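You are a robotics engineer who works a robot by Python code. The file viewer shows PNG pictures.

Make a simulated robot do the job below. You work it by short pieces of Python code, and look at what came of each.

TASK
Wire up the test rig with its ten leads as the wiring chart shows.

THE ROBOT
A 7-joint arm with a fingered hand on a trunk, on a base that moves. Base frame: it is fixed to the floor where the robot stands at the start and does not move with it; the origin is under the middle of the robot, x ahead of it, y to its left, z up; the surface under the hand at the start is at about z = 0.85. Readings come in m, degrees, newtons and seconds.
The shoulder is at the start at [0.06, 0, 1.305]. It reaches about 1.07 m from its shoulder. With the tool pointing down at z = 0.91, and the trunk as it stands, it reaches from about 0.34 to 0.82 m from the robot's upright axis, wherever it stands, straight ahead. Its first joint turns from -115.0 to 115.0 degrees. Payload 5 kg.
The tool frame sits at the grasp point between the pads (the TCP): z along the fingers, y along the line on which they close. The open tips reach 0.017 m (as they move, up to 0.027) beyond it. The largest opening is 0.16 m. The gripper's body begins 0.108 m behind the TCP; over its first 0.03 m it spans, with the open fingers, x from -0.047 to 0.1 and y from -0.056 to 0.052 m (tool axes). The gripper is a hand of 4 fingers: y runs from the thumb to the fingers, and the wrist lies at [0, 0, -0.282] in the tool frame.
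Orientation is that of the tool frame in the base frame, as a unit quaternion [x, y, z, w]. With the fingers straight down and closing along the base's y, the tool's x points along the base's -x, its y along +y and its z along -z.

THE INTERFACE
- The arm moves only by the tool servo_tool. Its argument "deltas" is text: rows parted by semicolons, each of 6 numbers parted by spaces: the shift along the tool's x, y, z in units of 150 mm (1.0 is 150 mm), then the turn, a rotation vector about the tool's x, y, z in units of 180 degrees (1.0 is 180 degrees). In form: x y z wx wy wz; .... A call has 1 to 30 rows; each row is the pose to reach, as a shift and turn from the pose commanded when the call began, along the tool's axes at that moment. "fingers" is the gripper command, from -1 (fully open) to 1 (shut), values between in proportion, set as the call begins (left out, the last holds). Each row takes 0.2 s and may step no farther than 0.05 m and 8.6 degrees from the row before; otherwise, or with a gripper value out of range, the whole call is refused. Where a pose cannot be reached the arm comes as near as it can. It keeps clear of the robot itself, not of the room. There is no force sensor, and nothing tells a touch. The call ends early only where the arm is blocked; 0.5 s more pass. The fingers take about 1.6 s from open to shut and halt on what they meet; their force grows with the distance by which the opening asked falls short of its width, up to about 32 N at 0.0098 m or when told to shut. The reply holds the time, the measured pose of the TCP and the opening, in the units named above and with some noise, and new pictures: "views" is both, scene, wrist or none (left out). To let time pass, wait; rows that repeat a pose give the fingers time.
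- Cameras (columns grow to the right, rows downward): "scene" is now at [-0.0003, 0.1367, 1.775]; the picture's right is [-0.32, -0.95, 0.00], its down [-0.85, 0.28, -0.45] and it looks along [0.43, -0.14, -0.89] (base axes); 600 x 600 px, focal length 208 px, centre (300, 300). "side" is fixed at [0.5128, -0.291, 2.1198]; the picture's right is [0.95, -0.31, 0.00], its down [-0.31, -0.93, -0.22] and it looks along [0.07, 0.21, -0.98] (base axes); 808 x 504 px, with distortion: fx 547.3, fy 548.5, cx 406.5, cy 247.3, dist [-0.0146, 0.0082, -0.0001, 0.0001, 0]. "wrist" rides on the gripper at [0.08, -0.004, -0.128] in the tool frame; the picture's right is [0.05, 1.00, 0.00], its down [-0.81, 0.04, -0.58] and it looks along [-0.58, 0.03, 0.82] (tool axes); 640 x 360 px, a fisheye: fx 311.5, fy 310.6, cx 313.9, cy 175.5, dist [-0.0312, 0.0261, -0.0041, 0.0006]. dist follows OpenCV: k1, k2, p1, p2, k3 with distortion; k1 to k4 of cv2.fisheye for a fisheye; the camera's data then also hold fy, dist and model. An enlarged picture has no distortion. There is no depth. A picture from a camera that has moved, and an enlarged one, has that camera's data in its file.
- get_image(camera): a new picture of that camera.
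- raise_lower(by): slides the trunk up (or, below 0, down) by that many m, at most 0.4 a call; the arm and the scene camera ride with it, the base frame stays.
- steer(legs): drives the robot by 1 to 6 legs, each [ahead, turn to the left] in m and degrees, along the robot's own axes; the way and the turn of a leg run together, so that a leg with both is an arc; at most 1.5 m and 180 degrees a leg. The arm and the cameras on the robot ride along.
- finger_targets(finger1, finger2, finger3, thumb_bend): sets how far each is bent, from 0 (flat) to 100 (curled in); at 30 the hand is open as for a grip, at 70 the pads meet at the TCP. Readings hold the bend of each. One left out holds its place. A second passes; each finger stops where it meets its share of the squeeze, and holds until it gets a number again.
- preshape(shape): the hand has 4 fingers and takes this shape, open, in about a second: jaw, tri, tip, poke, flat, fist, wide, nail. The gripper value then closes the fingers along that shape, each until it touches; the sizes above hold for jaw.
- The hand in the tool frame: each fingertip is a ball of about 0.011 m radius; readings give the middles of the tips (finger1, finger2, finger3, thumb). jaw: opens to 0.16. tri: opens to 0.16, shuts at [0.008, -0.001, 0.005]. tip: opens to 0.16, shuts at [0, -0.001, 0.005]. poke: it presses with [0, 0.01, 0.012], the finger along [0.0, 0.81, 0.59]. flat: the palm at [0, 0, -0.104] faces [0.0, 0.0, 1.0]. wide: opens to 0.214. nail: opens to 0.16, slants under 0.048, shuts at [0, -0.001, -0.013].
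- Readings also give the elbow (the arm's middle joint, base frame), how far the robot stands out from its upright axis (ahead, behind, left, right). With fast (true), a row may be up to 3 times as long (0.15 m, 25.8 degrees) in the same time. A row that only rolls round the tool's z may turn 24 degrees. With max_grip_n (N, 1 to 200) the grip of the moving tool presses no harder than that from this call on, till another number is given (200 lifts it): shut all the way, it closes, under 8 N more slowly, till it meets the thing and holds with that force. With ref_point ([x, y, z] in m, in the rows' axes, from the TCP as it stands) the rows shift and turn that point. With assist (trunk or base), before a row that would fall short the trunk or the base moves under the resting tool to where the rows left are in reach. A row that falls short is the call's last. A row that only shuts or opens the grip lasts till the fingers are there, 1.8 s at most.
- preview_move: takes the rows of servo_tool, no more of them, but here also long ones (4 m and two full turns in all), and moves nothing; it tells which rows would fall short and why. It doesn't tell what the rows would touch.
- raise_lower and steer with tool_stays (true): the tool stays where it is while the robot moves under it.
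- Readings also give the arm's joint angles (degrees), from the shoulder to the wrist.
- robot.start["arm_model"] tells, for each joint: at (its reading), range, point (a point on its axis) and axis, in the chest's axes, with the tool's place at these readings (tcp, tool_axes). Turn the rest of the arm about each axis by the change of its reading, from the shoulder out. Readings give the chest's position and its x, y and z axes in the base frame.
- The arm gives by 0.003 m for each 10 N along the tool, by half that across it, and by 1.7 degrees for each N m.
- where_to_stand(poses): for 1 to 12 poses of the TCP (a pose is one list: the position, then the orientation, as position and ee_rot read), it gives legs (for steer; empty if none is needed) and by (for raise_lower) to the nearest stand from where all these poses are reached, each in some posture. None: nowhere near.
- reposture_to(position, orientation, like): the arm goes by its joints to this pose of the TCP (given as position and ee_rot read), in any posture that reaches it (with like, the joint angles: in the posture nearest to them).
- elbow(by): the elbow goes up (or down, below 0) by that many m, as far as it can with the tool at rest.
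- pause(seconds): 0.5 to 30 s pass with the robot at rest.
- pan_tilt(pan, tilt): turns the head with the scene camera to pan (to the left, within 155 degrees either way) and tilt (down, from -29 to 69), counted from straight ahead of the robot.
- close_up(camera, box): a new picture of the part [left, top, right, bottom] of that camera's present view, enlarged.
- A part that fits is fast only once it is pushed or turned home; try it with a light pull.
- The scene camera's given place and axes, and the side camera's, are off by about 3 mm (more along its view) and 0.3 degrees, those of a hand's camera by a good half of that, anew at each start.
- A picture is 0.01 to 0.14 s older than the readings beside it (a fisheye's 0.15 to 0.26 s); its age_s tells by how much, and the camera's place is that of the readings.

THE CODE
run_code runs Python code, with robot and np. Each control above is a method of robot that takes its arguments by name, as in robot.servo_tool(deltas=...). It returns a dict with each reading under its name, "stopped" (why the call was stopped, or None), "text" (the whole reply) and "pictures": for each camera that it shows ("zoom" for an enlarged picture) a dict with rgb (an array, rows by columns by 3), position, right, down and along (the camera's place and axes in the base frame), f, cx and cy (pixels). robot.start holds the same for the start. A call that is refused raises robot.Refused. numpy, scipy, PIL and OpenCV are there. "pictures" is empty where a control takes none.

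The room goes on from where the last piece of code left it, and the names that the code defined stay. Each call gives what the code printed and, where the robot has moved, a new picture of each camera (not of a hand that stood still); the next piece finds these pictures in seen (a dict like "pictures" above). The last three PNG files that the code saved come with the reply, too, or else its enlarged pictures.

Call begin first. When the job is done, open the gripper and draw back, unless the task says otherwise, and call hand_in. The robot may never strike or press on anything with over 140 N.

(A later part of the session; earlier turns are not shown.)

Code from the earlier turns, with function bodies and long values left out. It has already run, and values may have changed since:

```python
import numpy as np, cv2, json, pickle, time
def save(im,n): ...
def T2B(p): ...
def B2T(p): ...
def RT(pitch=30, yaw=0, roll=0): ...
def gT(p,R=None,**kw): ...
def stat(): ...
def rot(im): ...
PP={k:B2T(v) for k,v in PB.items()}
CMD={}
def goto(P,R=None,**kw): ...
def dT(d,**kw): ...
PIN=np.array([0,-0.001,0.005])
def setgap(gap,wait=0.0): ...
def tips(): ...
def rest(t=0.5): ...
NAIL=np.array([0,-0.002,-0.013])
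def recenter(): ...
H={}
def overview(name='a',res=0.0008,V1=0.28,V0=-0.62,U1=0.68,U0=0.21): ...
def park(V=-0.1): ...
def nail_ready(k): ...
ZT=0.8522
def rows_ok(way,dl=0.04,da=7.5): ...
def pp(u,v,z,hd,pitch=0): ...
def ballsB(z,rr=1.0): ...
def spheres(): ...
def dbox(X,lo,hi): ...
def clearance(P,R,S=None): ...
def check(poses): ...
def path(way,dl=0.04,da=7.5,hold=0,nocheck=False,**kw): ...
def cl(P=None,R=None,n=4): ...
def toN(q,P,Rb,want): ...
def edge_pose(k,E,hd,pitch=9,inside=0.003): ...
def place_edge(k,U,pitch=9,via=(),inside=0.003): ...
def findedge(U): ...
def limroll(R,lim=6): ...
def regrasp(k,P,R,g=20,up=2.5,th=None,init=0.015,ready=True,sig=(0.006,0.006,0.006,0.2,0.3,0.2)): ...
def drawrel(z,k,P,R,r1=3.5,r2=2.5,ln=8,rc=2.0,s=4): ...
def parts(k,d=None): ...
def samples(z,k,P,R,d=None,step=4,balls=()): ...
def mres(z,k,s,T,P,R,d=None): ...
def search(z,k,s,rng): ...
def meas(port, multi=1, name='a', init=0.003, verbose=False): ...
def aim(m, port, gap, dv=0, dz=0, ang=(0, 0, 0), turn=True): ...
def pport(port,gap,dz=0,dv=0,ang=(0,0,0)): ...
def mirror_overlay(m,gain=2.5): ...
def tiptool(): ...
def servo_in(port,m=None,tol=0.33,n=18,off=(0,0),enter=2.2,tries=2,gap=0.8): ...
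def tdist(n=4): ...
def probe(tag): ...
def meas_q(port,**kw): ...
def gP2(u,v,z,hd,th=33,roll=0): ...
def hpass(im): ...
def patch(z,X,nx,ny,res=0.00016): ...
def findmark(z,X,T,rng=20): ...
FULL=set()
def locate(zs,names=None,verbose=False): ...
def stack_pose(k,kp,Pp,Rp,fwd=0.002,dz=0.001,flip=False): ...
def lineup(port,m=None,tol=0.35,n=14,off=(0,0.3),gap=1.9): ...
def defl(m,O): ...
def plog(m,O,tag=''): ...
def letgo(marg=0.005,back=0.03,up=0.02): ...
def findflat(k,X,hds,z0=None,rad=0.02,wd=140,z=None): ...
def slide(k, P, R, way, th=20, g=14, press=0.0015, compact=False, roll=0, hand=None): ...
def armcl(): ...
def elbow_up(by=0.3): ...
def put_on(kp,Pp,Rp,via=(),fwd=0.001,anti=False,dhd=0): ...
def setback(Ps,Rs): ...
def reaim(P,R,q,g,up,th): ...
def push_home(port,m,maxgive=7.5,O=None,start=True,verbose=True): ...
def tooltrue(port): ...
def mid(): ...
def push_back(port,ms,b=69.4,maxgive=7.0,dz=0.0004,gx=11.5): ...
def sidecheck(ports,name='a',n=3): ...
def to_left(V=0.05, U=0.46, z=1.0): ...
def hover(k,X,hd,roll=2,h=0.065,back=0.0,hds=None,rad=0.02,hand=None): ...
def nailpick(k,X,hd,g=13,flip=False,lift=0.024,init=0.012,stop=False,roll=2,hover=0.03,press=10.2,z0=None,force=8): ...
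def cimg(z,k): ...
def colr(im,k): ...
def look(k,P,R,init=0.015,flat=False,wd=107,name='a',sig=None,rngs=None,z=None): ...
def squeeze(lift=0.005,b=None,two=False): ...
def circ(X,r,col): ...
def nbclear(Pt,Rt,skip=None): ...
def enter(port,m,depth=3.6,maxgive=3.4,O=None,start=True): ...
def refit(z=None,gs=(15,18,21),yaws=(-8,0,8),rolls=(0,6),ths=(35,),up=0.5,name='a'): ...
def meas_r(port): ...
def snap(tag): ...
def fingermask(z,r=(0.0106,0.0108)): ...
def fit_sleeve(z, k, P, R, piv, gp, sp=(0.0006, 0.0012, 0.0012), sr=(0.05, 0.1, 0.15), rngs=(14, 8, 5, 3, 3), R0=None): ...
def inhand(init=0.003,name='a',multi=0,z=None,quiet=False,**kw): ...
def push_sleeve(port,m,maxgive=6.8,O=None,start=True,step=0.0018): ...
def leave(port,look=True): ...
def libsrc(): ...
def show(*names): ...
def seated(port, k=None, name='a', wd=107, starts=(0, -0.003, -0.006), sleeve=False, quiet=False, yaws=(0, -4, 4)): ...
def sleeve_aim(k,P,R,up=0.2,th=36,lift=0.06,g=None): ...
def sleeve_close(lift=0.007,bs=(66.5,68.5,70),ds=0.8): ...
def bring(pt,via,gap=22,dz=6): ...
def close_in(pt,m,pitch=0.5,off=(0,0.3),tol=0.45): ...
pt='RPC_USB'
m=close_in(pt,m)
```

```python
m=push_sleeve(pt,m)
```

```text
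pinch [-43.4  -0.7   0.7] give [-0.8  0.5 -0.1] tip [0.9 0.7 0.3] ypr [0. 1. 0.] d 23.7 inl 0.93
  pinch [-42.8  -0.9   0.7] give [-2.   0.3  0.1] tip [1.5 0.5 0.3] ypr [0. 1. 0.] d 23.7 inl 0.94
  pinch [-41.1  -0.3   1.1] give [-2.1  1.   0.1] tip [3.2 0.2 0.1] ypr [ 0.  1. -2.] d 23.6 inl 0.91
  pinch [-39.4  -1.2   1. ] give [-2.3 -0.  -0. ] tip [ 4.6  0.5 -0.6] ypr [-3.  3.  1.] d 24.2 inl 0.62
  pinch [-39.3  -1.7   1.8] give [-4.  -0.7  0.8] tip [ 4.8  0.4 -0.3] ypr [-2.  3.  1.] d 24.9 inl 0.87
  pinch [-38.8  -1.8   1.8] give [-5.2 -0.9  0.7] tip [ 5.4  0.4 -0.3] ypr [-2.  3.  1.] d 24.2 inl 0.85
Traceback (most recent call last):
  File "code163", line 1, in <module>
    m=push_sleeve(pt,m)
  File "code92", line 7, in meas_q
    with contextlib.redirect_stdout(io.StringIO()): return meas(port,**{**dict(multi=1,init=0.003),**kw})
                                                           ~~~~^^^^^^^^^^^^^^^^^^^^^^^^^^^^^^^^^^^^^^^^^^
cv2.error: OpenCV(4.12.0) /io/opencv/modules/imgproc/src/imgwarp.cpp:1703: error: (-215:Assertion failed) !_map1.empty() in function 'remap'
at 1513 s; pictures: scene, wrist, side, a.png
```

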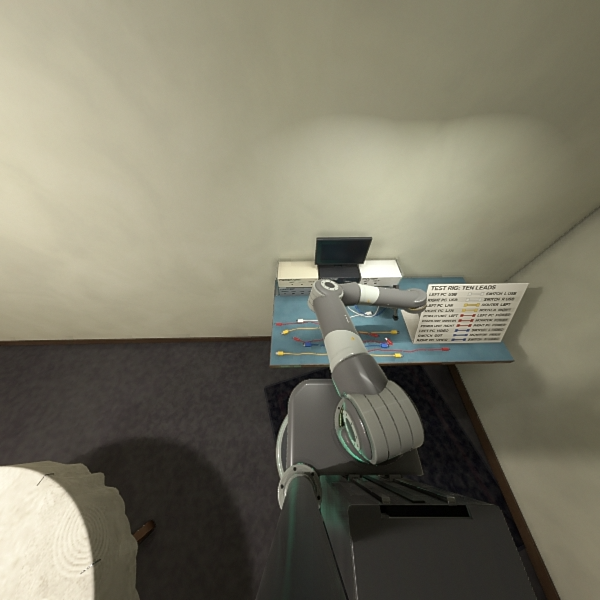

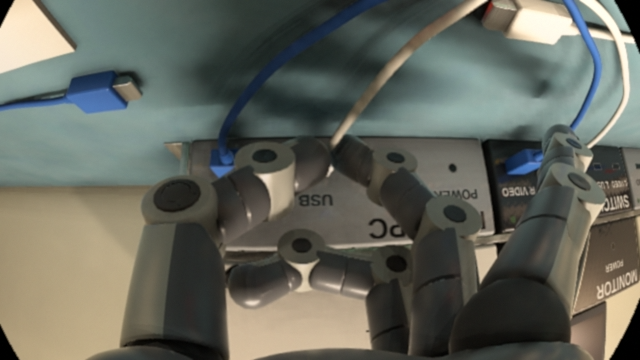

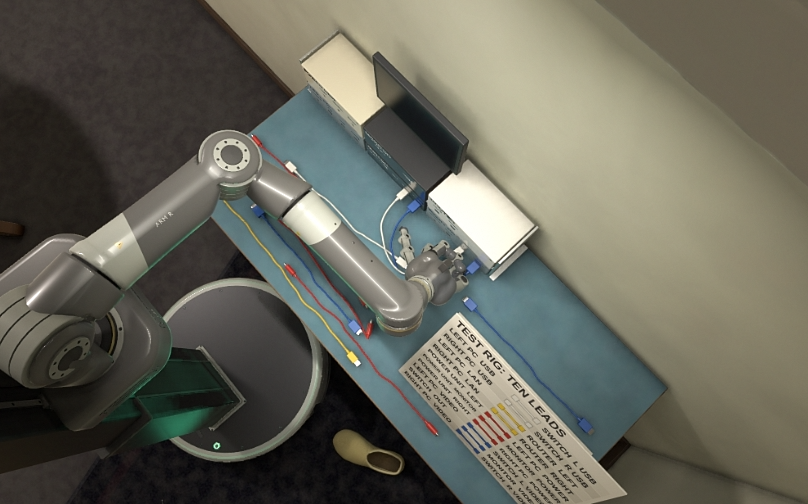

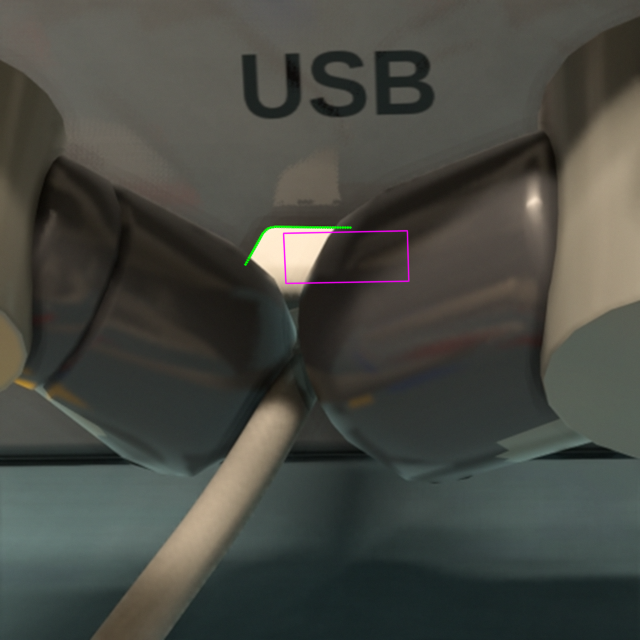

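```python
X=PP[pt]; O=None
Pt,Rt,z=tooltrue(pt); a,c=tips()
print('pinch',((B2T(Pt+Rt@PIN)-X)*1000).round(1),'tips',(a*1000).round(1),(c*1000).round(1),'mid',((B2T(Pt+Rt@((a+c)/2))-X)*1000).round(1))
print('off',(B2T(Pt-CMD['P'])*1000).round(1),'O',(m['O']*1000).round(1)); save(rot(z['rgb']),'a'); sidecheck([pt],'b')
```

```text
pinch [-35.7  -2.7   1.4] tips [ 0.8 20.4  7.4] [ 0.2 -4.9 -1.5] mid [-37.6   5.9   3.3]
off [-3.3 -1.   2.3] O [0.6 0.7 1.7]
at 1513 s; pictures: a.png, b.png
```

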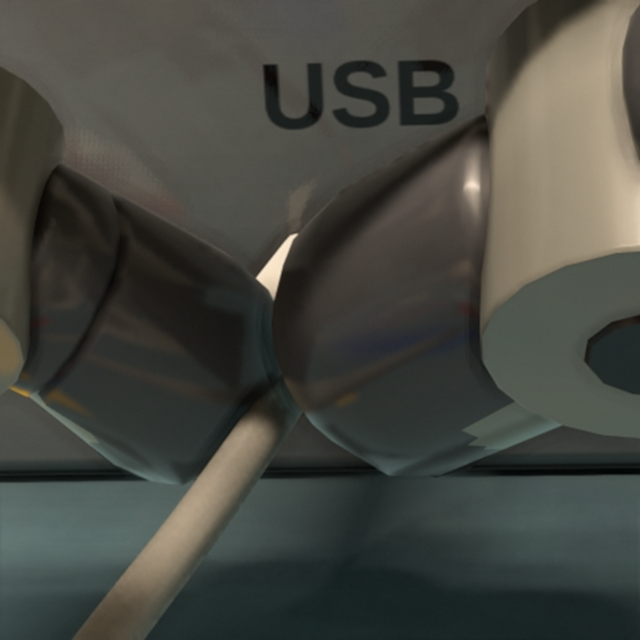

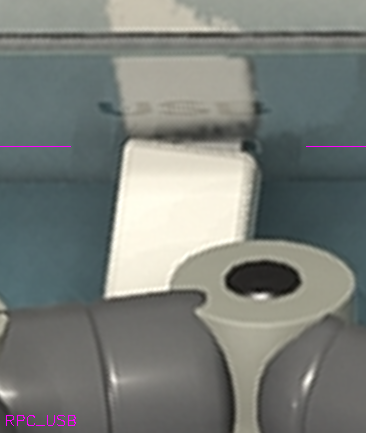

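```python
O=m['O'].copy()
def tstate(pt,O,tag=''):
    X=PP[pt]; Pt,Rt,z=tooltrue(pt); a,c=tips(); p=(B2T(Pt+Rt@PIN)-X)*1000; md=(B2T(Pt+Rt@((a+c)/2))-X)*1000; gv=(B2T(Pt-CMD['P'])-O)*1000
    print(tag,'pinch',p.round(1),'mid',md.round(1),'give',gv.round(1),'tips',(a*1000).round(1),(c*1000).round(1)); return p,md,gv,z
dT([-0.0025,0,0],hold=1,nocheck=True); rest(); p,md,gv,z=tstate(pt,O)
dT([-0.002,0,0],hold=1,nocheck=True); rest(); p,md,gv,z=tstate(pt,O)
save(rot(z['rgb']),'a'); sidecheck([pt],'b')
```

```text
pinch [-35.7  -2.8   1.7] mid [-35.5   3.7   2.7] give [-1.5 -1.7  0.7] tips [-0.4 16.6  8. ] [-0.9 -5.5  1.6]
 pinch [-36.   -2.3   1.9] mid [-35.8   3.1   2.8] give [ 0.2 -1.3  1. ] tips [-0.4 16.6  8. ] [-0.7 -7.6  1.5]
at 1515 s; pictures: scene, wrist, side, a.png, b.png
```

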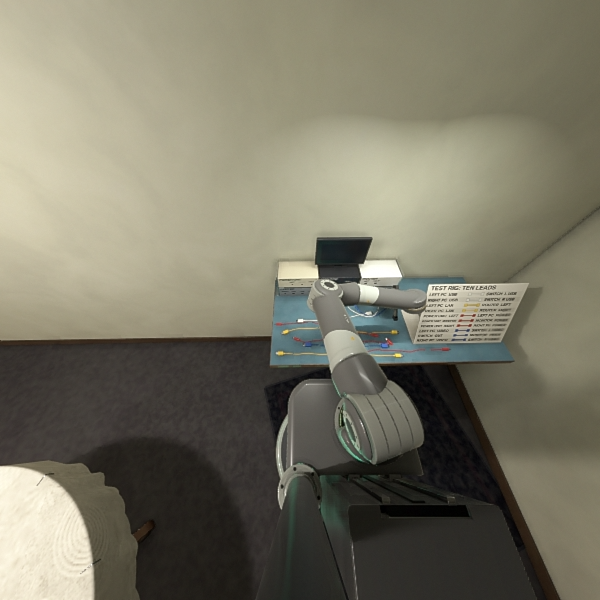

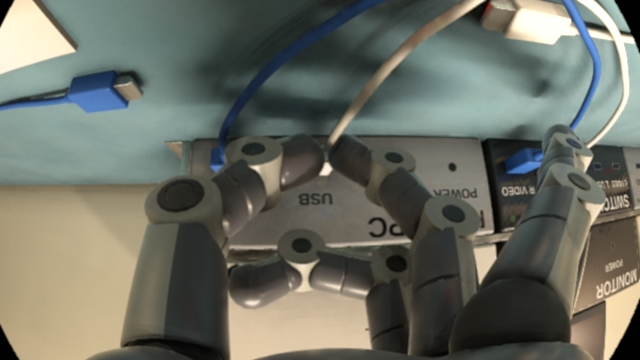

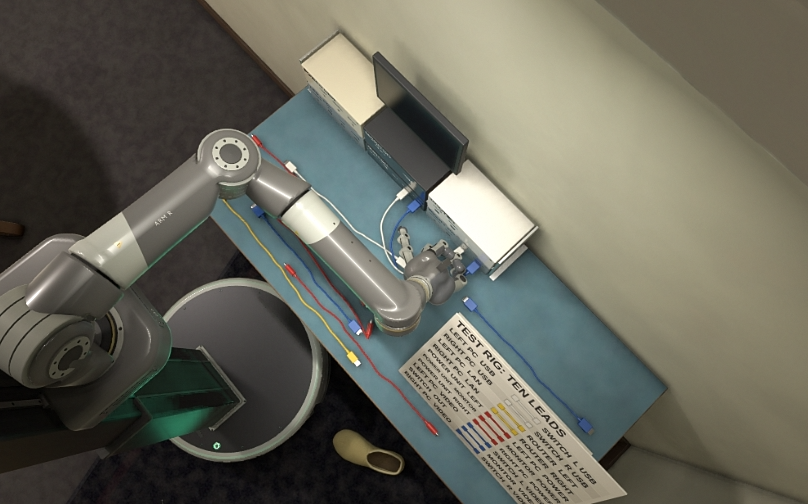

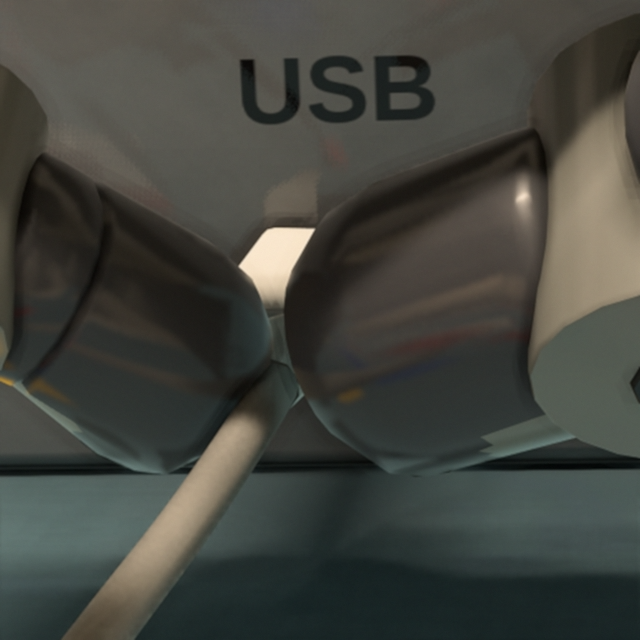

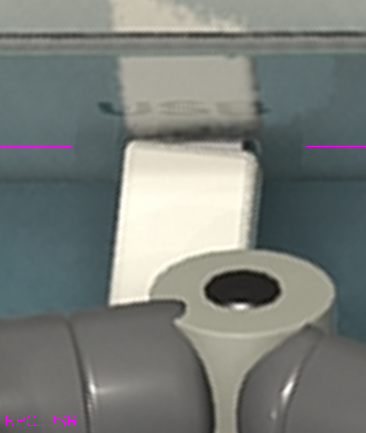

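```python
dT([0,-0.0028,-0.001],hold=1,nocheck=True); rest(); p,md,gv,z=tstate(pt,O)
for i in range(6):
    if gv[0]<-4.8: break
    dv=np.clip(-(md[1]-0.0),-1.2,1.2); dz=np.clip(-(md[2]-1.2),-0.6,0.6)
    dT([0.0016,dv/1000*0.8,dz/1000],hold=1,nocheck=True); rest(); p,md,gv,z=tstate(pt,O)
save(rot(z['rgb']),'a'); sidecheck([pt],'b')
```

```text
pinch [-36.3  -4.    0.6] mid [-36.2   2.2   1.3] give [-0.  -0.2  0.7] tips [-0.4 16.6  8. ] [-0.3 -6.   1.7]
 pinch [-36.   -4.7   0.2] mid [-36.2   0.7   0.9] give [-1.4  0.1  0.4] tips [-0.4 16.6  8. ] [ 0.2 -7.8  1.3]
 pinch [-35.9  -4.6   1.3] mid [-35.   -1.3   0.8] give [-2.8  0.7  1.2] tips [-0.6 14.1  7.6] [ 0.1 -9.7  4.7]
 pinch [-34.7  -1.8   0.9] mid [-35.8  -5.    1.1] give [-3.2  2.5  0.5] tips [ 0.5 10.3  4.8] [  1.  -18.6   3.1]
 pinch [-34.   -0.6   1. ] mid [-34.9  -4.6   1.6] give [-4.1  2.8  0.4] tips [0.  9.7 5.1] [  0.4 -19.4   2.2]
 pinch [-33.5  -0.    0.4] mid [-34.9  -4.9   1.5] give [-5.3  2.4  0.2] tips [0.1 7.9 3.7] [  0.4 -19.4   2.2]
at 1522 s; pictures: scene, wrist, side, a.png, b.png
```

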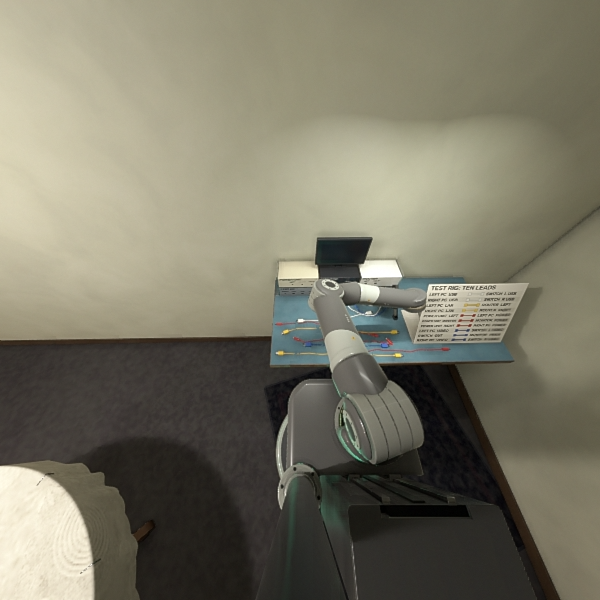

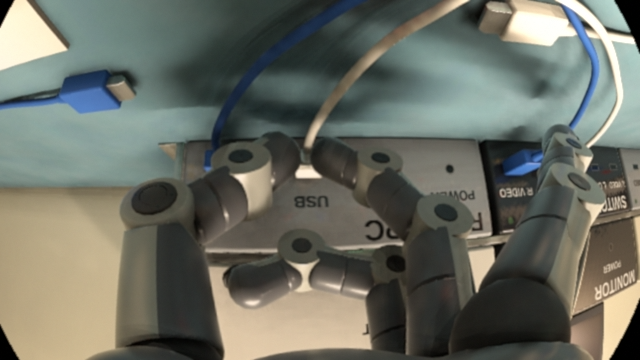

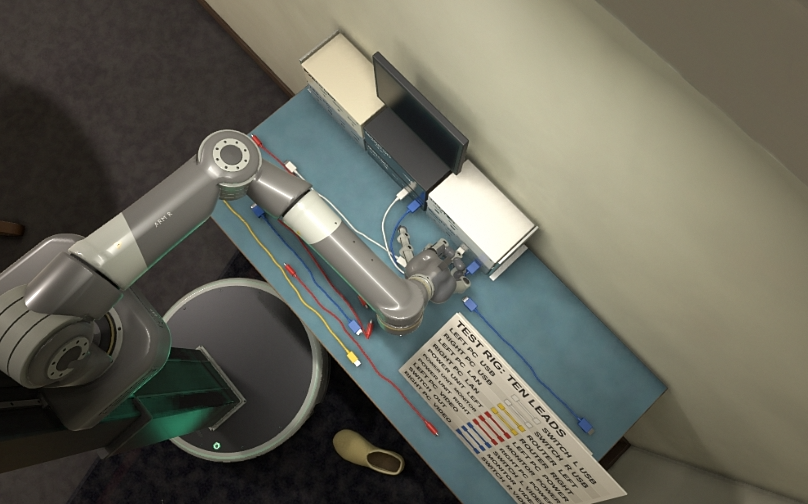

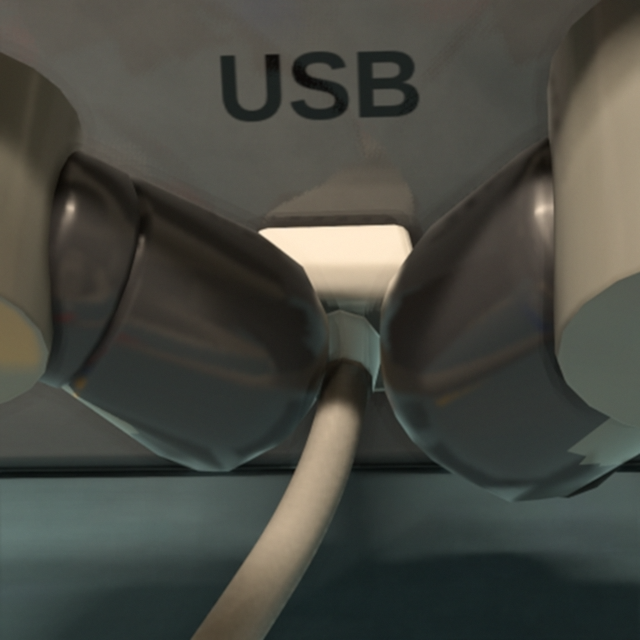

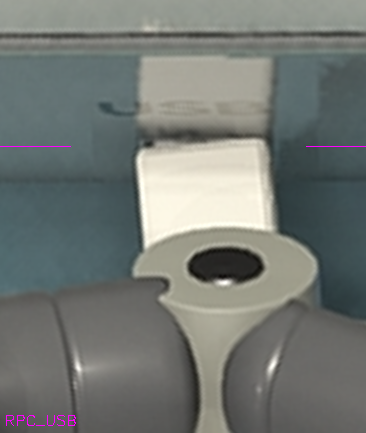

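```python
dT([-0.003,0.001,0],hold=1,nocheck=True); rest(); p,md,gv,z=tstate(pt,O)
dT([-0.002,0.001,0],hold=1,nocheck=True); rest(); p,md,gv,z=tstate(pt,O)
sidecheck([pt],'b')
```

```text
pinch [-33.9   0.4   0.7] mid [-35.3  -4.5   1.8] give [-2.7  1.8  0.5] tips [0.1 7.9 3.7] [  0.4 -19.4   2.2]
 pinch [-34.2   1.2   0.5] mid [-35.9  -4.3   1.4] give [-1.   1.7  0.3] tips [0.7 6.6 3.5] [  0.4 -19.4   2.2]
at 1524 s; pictures: scene, wrist, side, b.png
```

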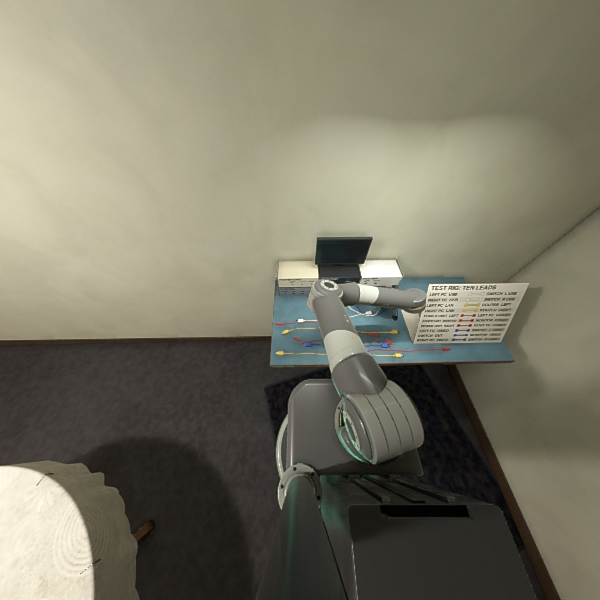

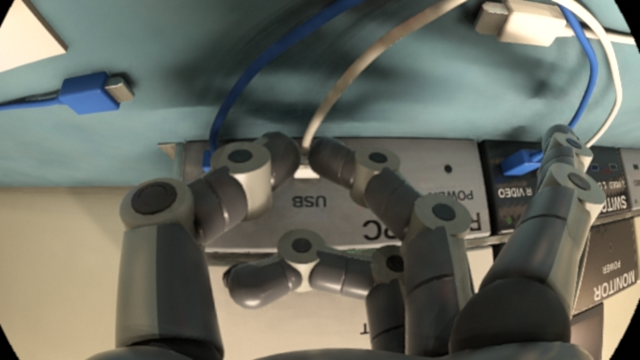

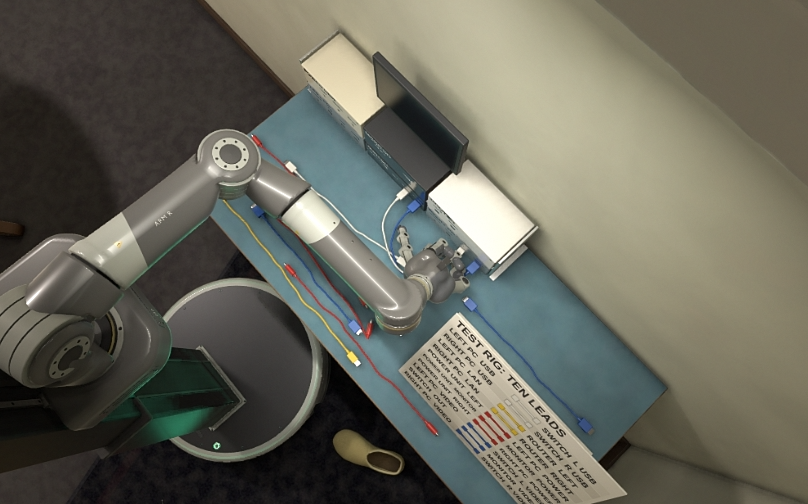

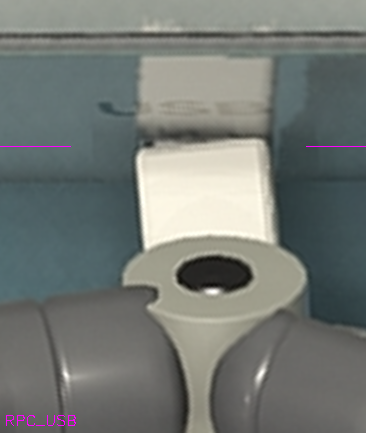

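```python
FULL.add(pt); setgap(0.018,0.5); H['sleeve']=0; dT([-0.003,-0.001,0.017],dl=0.006); setgap(0.024,0.5); rest()
ms=seated(pt,starts=(0,-0.003)); sidecheck([pt],'b')
```

```text
RPC_USB shoulder [-1.5  0.2  0.6] [-1.9 -0.3  1. ] hand [-35.   -1.8  17.2   3.1  39.    2.9] inl 0.79
at 1529 s; pictures: scene, wrist, side, a.png, b.png
```

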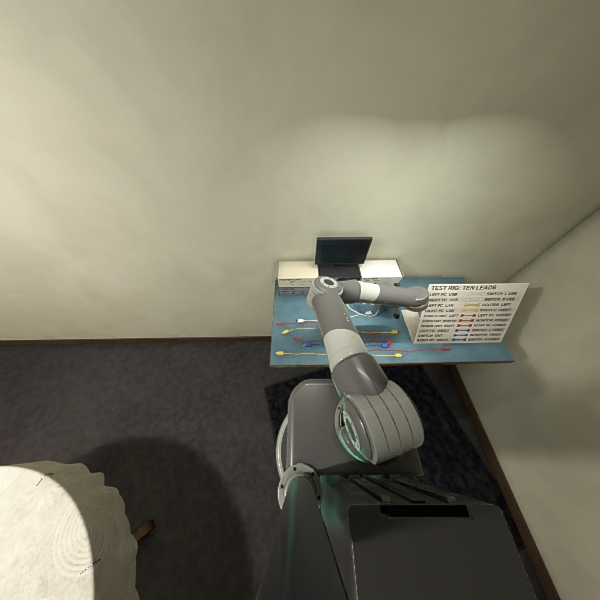

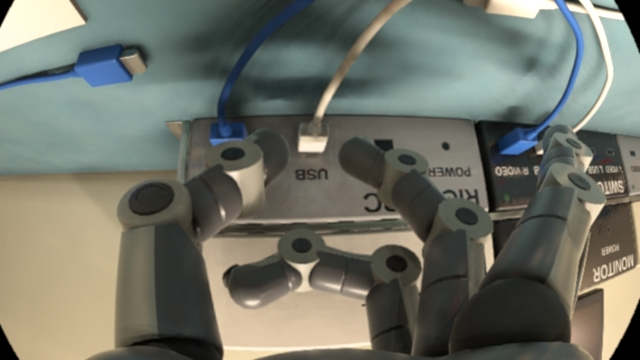

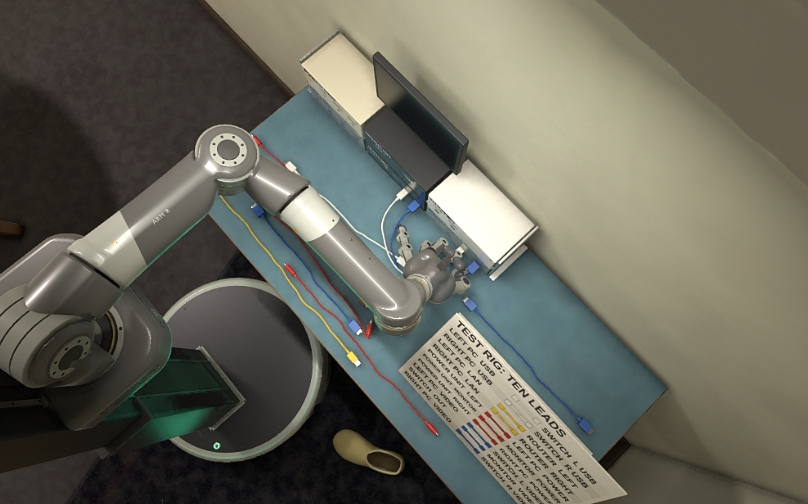

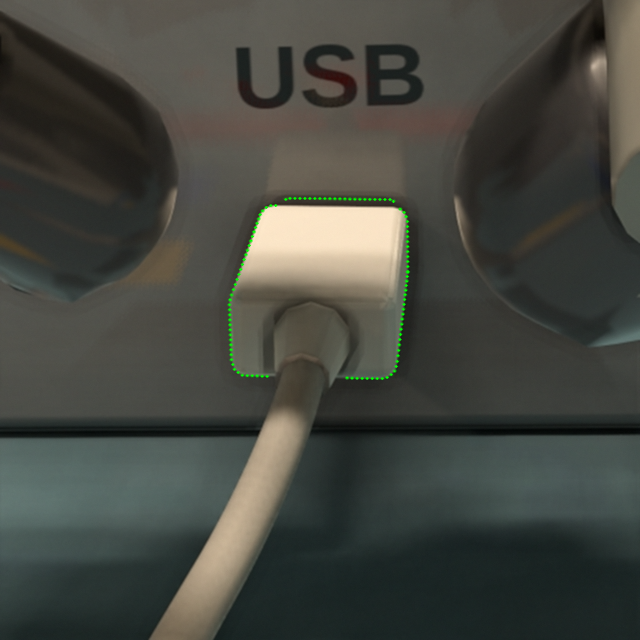

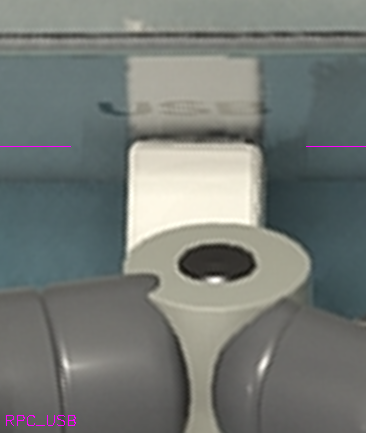

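```python
dT([-0.02,0,0.05],dl=0.02); gT([0.52,-0.25,1.02],RT(30,0)); park(); rest(); overview('b'); sidecheck(['SW_RUSB','SW_RVIDEO','RPC_USB','RPC_VIDEO']); stat()
```

```text
T pos [0.4521 0.4202 1.1515] z [ 0.3404 -0.0004 -0.9403] y [-0.0006  1.     -0.0006] w 0.1404 bend [1.0, 64.0, 100.0, 64.0] q [-97.6, 83.1, -96.5, 85.6, -72.4, -92.4, 128.0] t 1536.0
at 1536 s; pictures: scene, wrist, side, b.png, a.png
```

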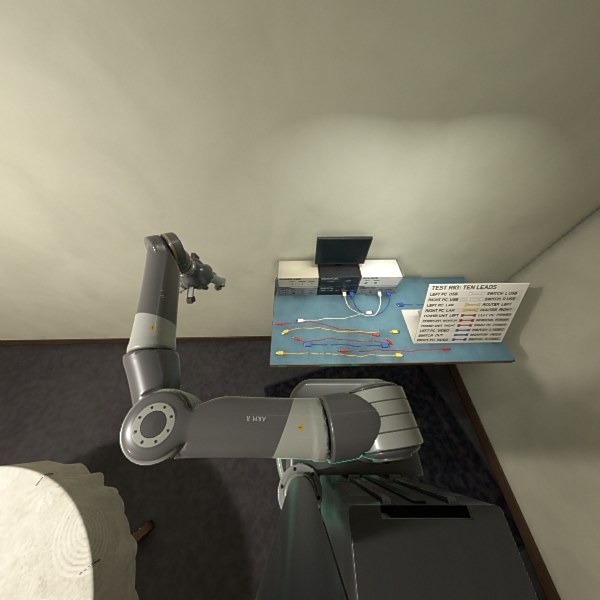

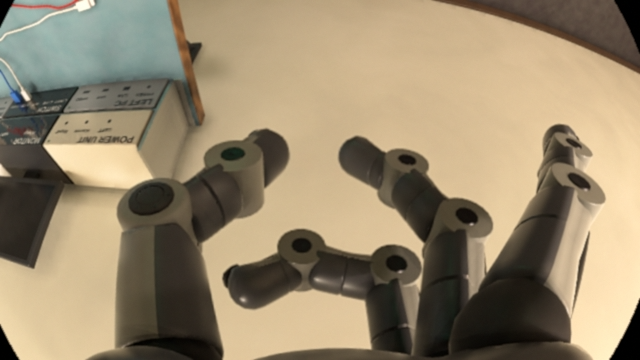

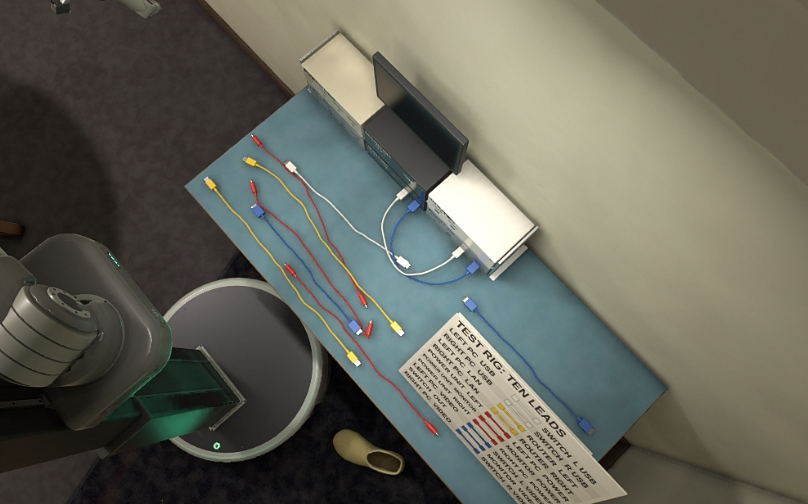

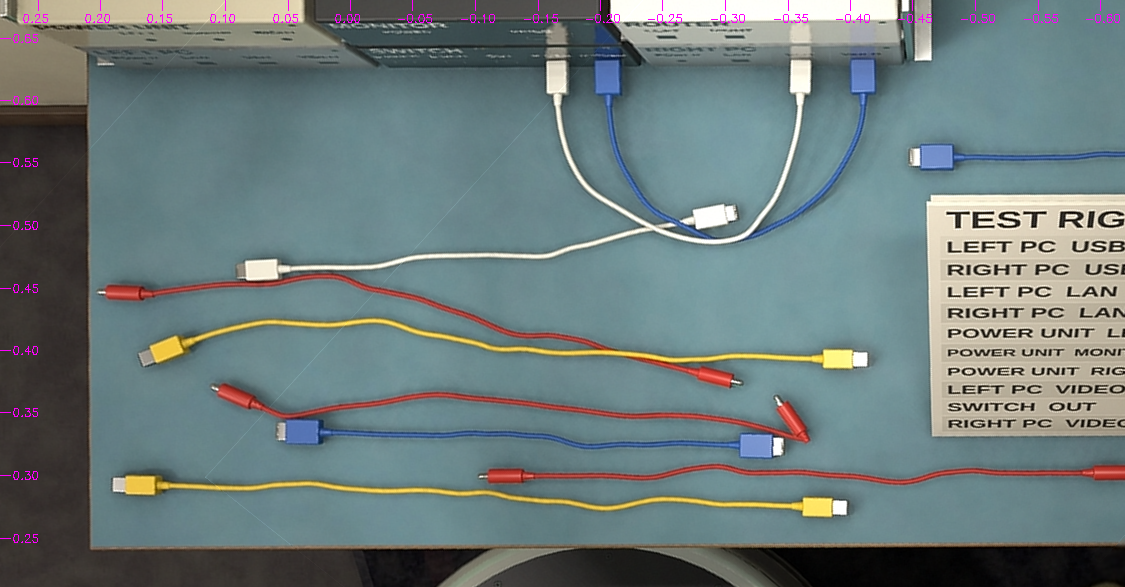

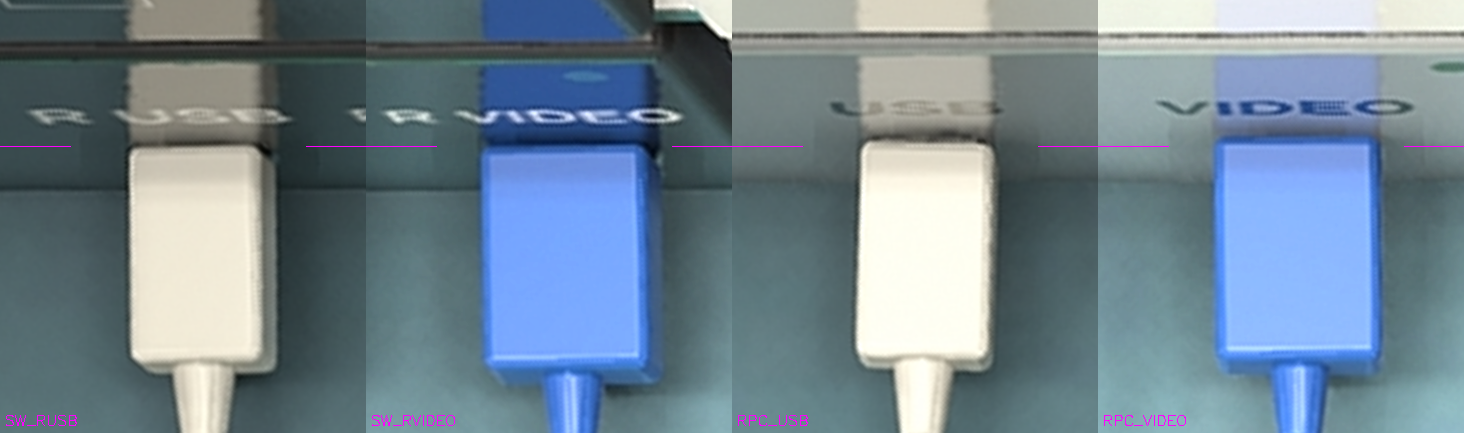

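```python
elbow_up(0.3); gT([0.46,0.15,1.08],RT(20,0)); elbow_up(0.3); nail_ready('W'); to_left(0.10,0.44,1.0); stat(); print(armcl())
Py,Ry,q=hover('Y',(0.403,0.144),112,back=-0.01)
```

```text
('elbow', [0.07, 0.19, 1.58], 'chart', 830, 'mon', 526) [-77.1, 42.3, -34.4, 85.8, -156.6, -52.2, 149.5]
('elbow', [0.09, 0.12, 1.63], 'chart', 617, 'mon', 333) [-68.1, 30.3, -41.9, 123.0, -144.4, -21.3, 100.2]
T pos [0.439  0.0982 0.9996] z [-0.0019  0.498  -0.8671] y [-1.      0.0003  0.0024] w 0.0269 bend [2.0, 69.0, 2.0, 54.0] q [-64.1, 84.3, -76.9, 119.6, -27.9, -125.8, -12.0] t 1554.7
('elbow', [0.19, 0.25, 1.33], 'chart', 391, 'mon', 193)
found Y [0.3999 0.1545 0.8594] [111.1   3.7   0.1] inl 0.85
at 1558 s; pictures: scene, wrist, side, a.png
```

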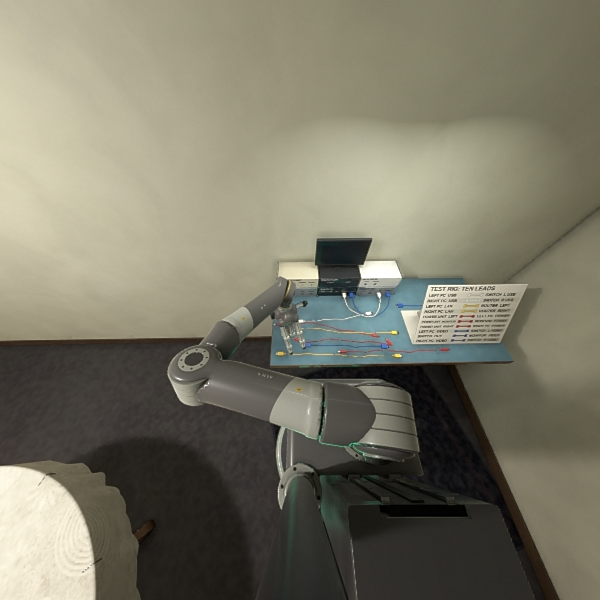

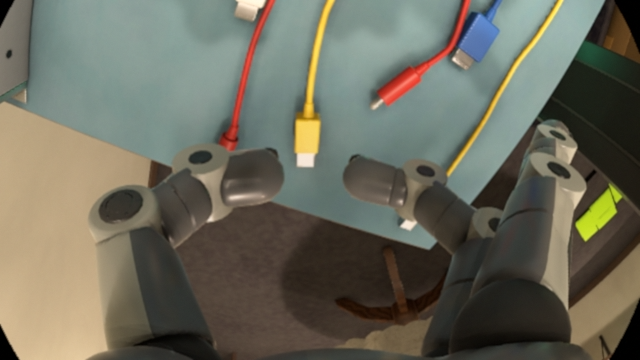

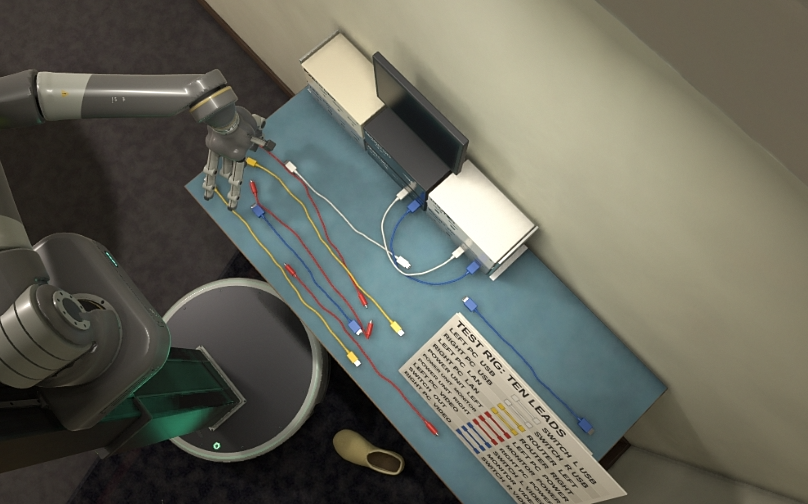

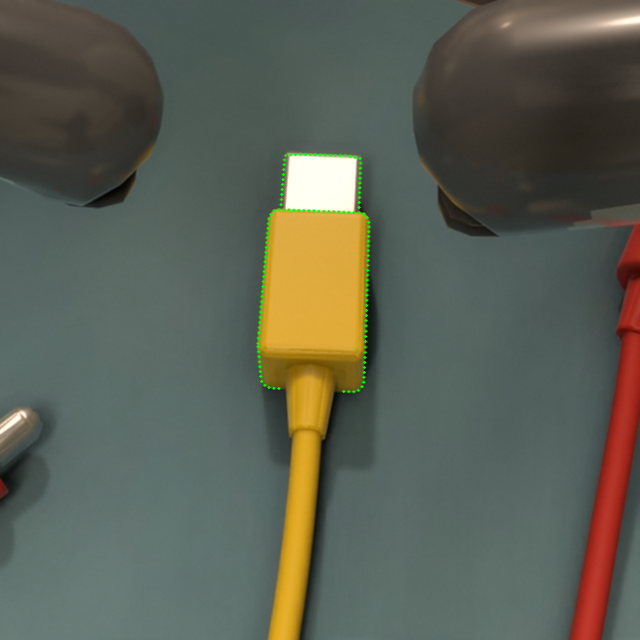

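```python
R=RT(0,93,2); way=[(T2B([0.467,0.07,ZT+0.075])-R@NAIL,R)]
print(rows_ok(way)); path(way); rest(); recenter()
ok=nailpick('W',(0.466,0.083),92,g=13,press=14.5); print(ok, armcl())
```

```text
True
found W [0.466  0.0836 0.858 ] [92.5  0.5  0.1] inl 0.97
[-12.2   0.2  10.2] h 14.6 inl 0.98
   in hand [-12.2   1.8  -6.7] [0.4 0.1 0.4] inl 0.83 sc 116 T [0.4666 0.0837 0.8798] [91.9 -0.   1.9]
gap 30.6 [14.0, 73.0, 14.0, 58.0]
True ('elbow', [0.16, 0.27, 1.3], 'chart', 486, 'mon', 166)
at 1569 s; pictures: scene, wrist, side, a.png
```

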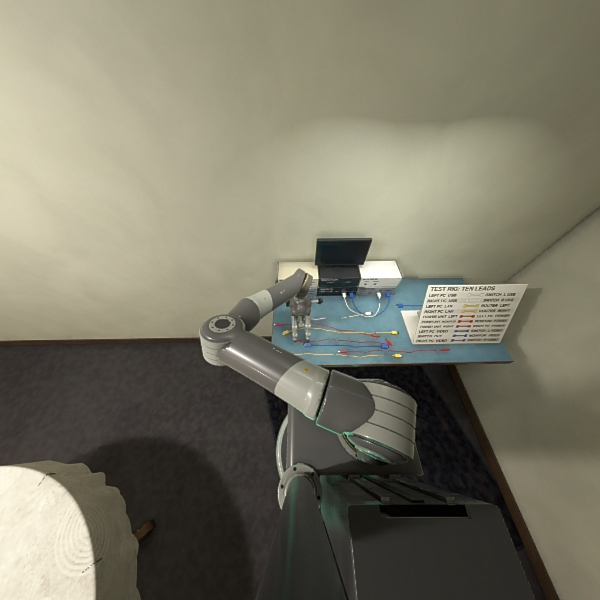

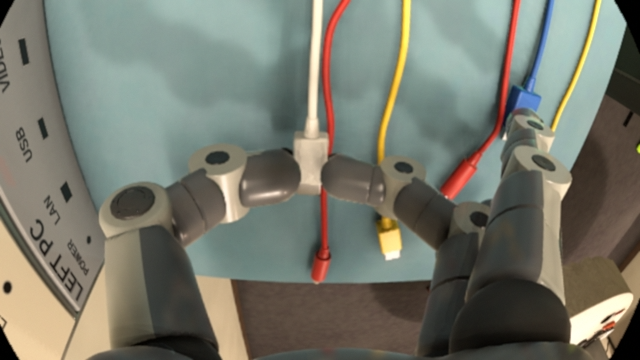

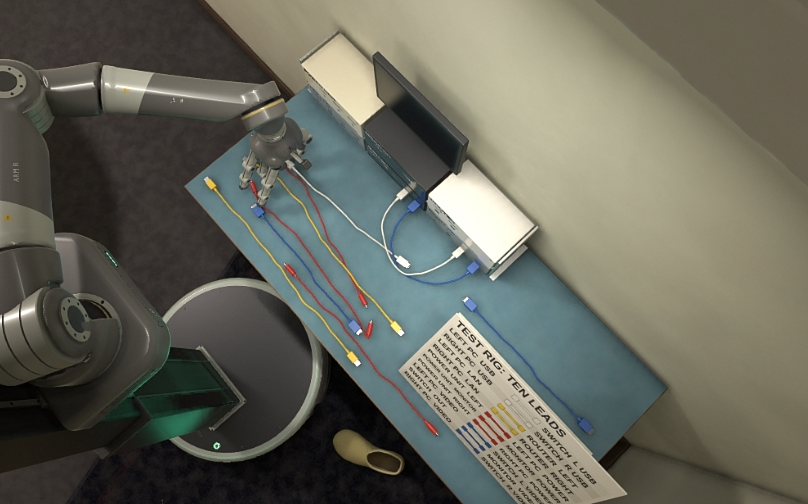

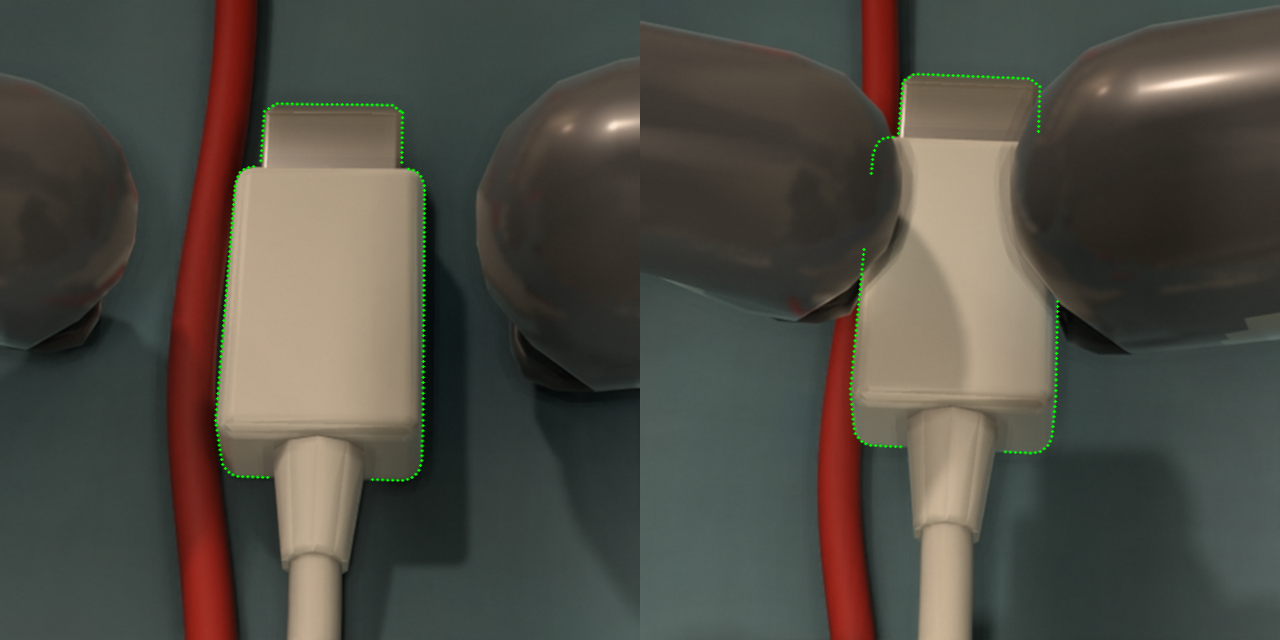

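```python
P,R=put_on('Y',Py,Ry,via=[pp(0.425,0.125,0.885,106)],fwd=0.001)
```

```text
in hand [-11.9   1.7  -6. ] [0.3 3.5 0.3] inl 0.75 sc 111 T [0.4003 0.157  0.8707] [111.2   1.9   0.2]
plug W T [0.4001 0.1573 0.8691] ypr [111.1   1.7   0.1] inl 0.83 n 199
moved [ 0.5 -1.2 -1.4] -0.0
at 1576 s; pictures: scene, wrist, side, a.png
```

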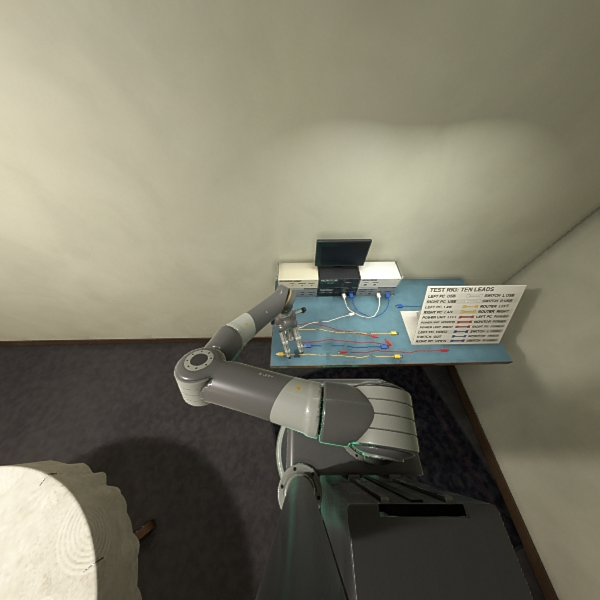

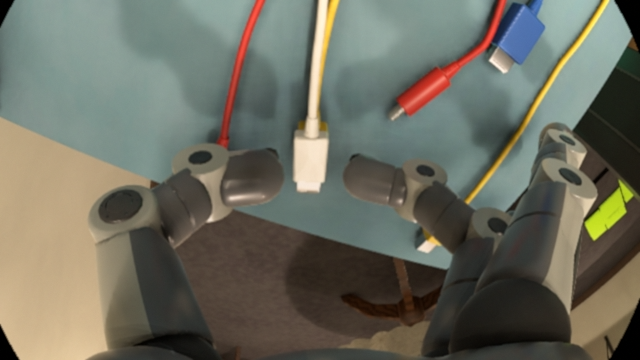

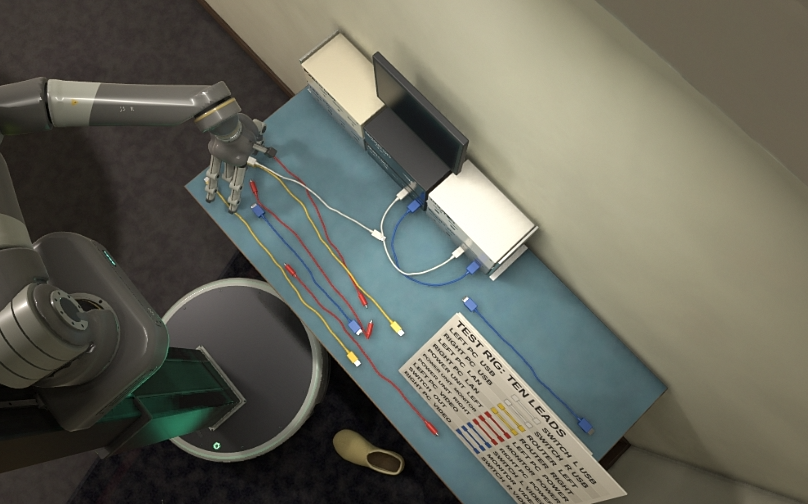

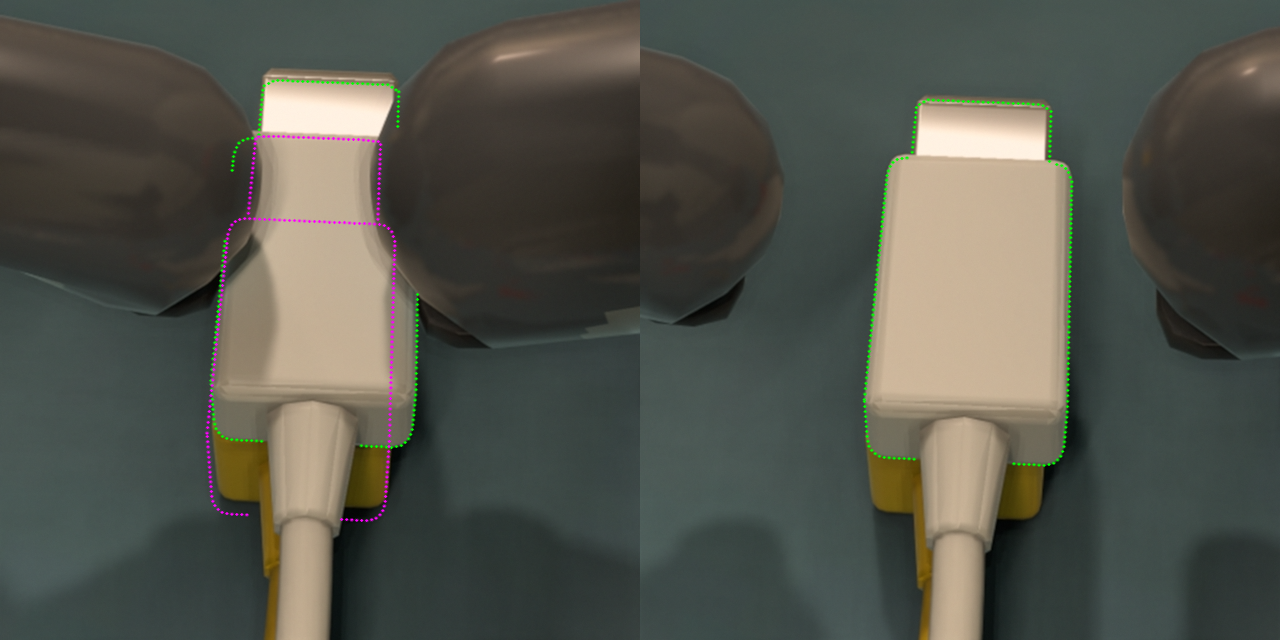

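```python
sleeve_aim('W',P,R); print(armcl()); q=sleeve_close()
```

```text
hand [0.0, 63.0, 100.0, 63.0] (array([0.0002, 0.025 , 0.0067]), array([ 0.0001, -0.0276,  0.0043]))
plug W T [0.4002 0.1546 0.8706] ypr [110.9   0.1   0. ] inl 0.99 n 188
plug W T [0.3996 0.1543 0.87  ] ypr [111.   -0.2  -0.1] inl 0.96 n 166
plug W T [0.4006 0.154  0.8695] ypr [111.   -0.1   0.1] inl 0.86 n 140
(array([-35.7752,   0.35  ,   1.1951]), array([ 0.2, 36. , -0. ])) [(6.2, 'f2', 'table'), (6.7, 'f1', 'table'), (7.2, 'th', 'table')]
('elbow', [0.27, 0.19, 1.34], 'chart', 375, 'mon', 154)
d 24.5 24.5 [-0.3 11.2  6.2] [ -0.4 -13.2   4. ]
   in hand [-35.5  -0.2   0.8] [ 1.  37.8  1.1] inl 0.93 sc 126 n 80 T [0.3997 0.1529 0.8756] [110.1   1.7  -1. ]
at 1596 s; pictures: scene, wrist, side, a.png
```

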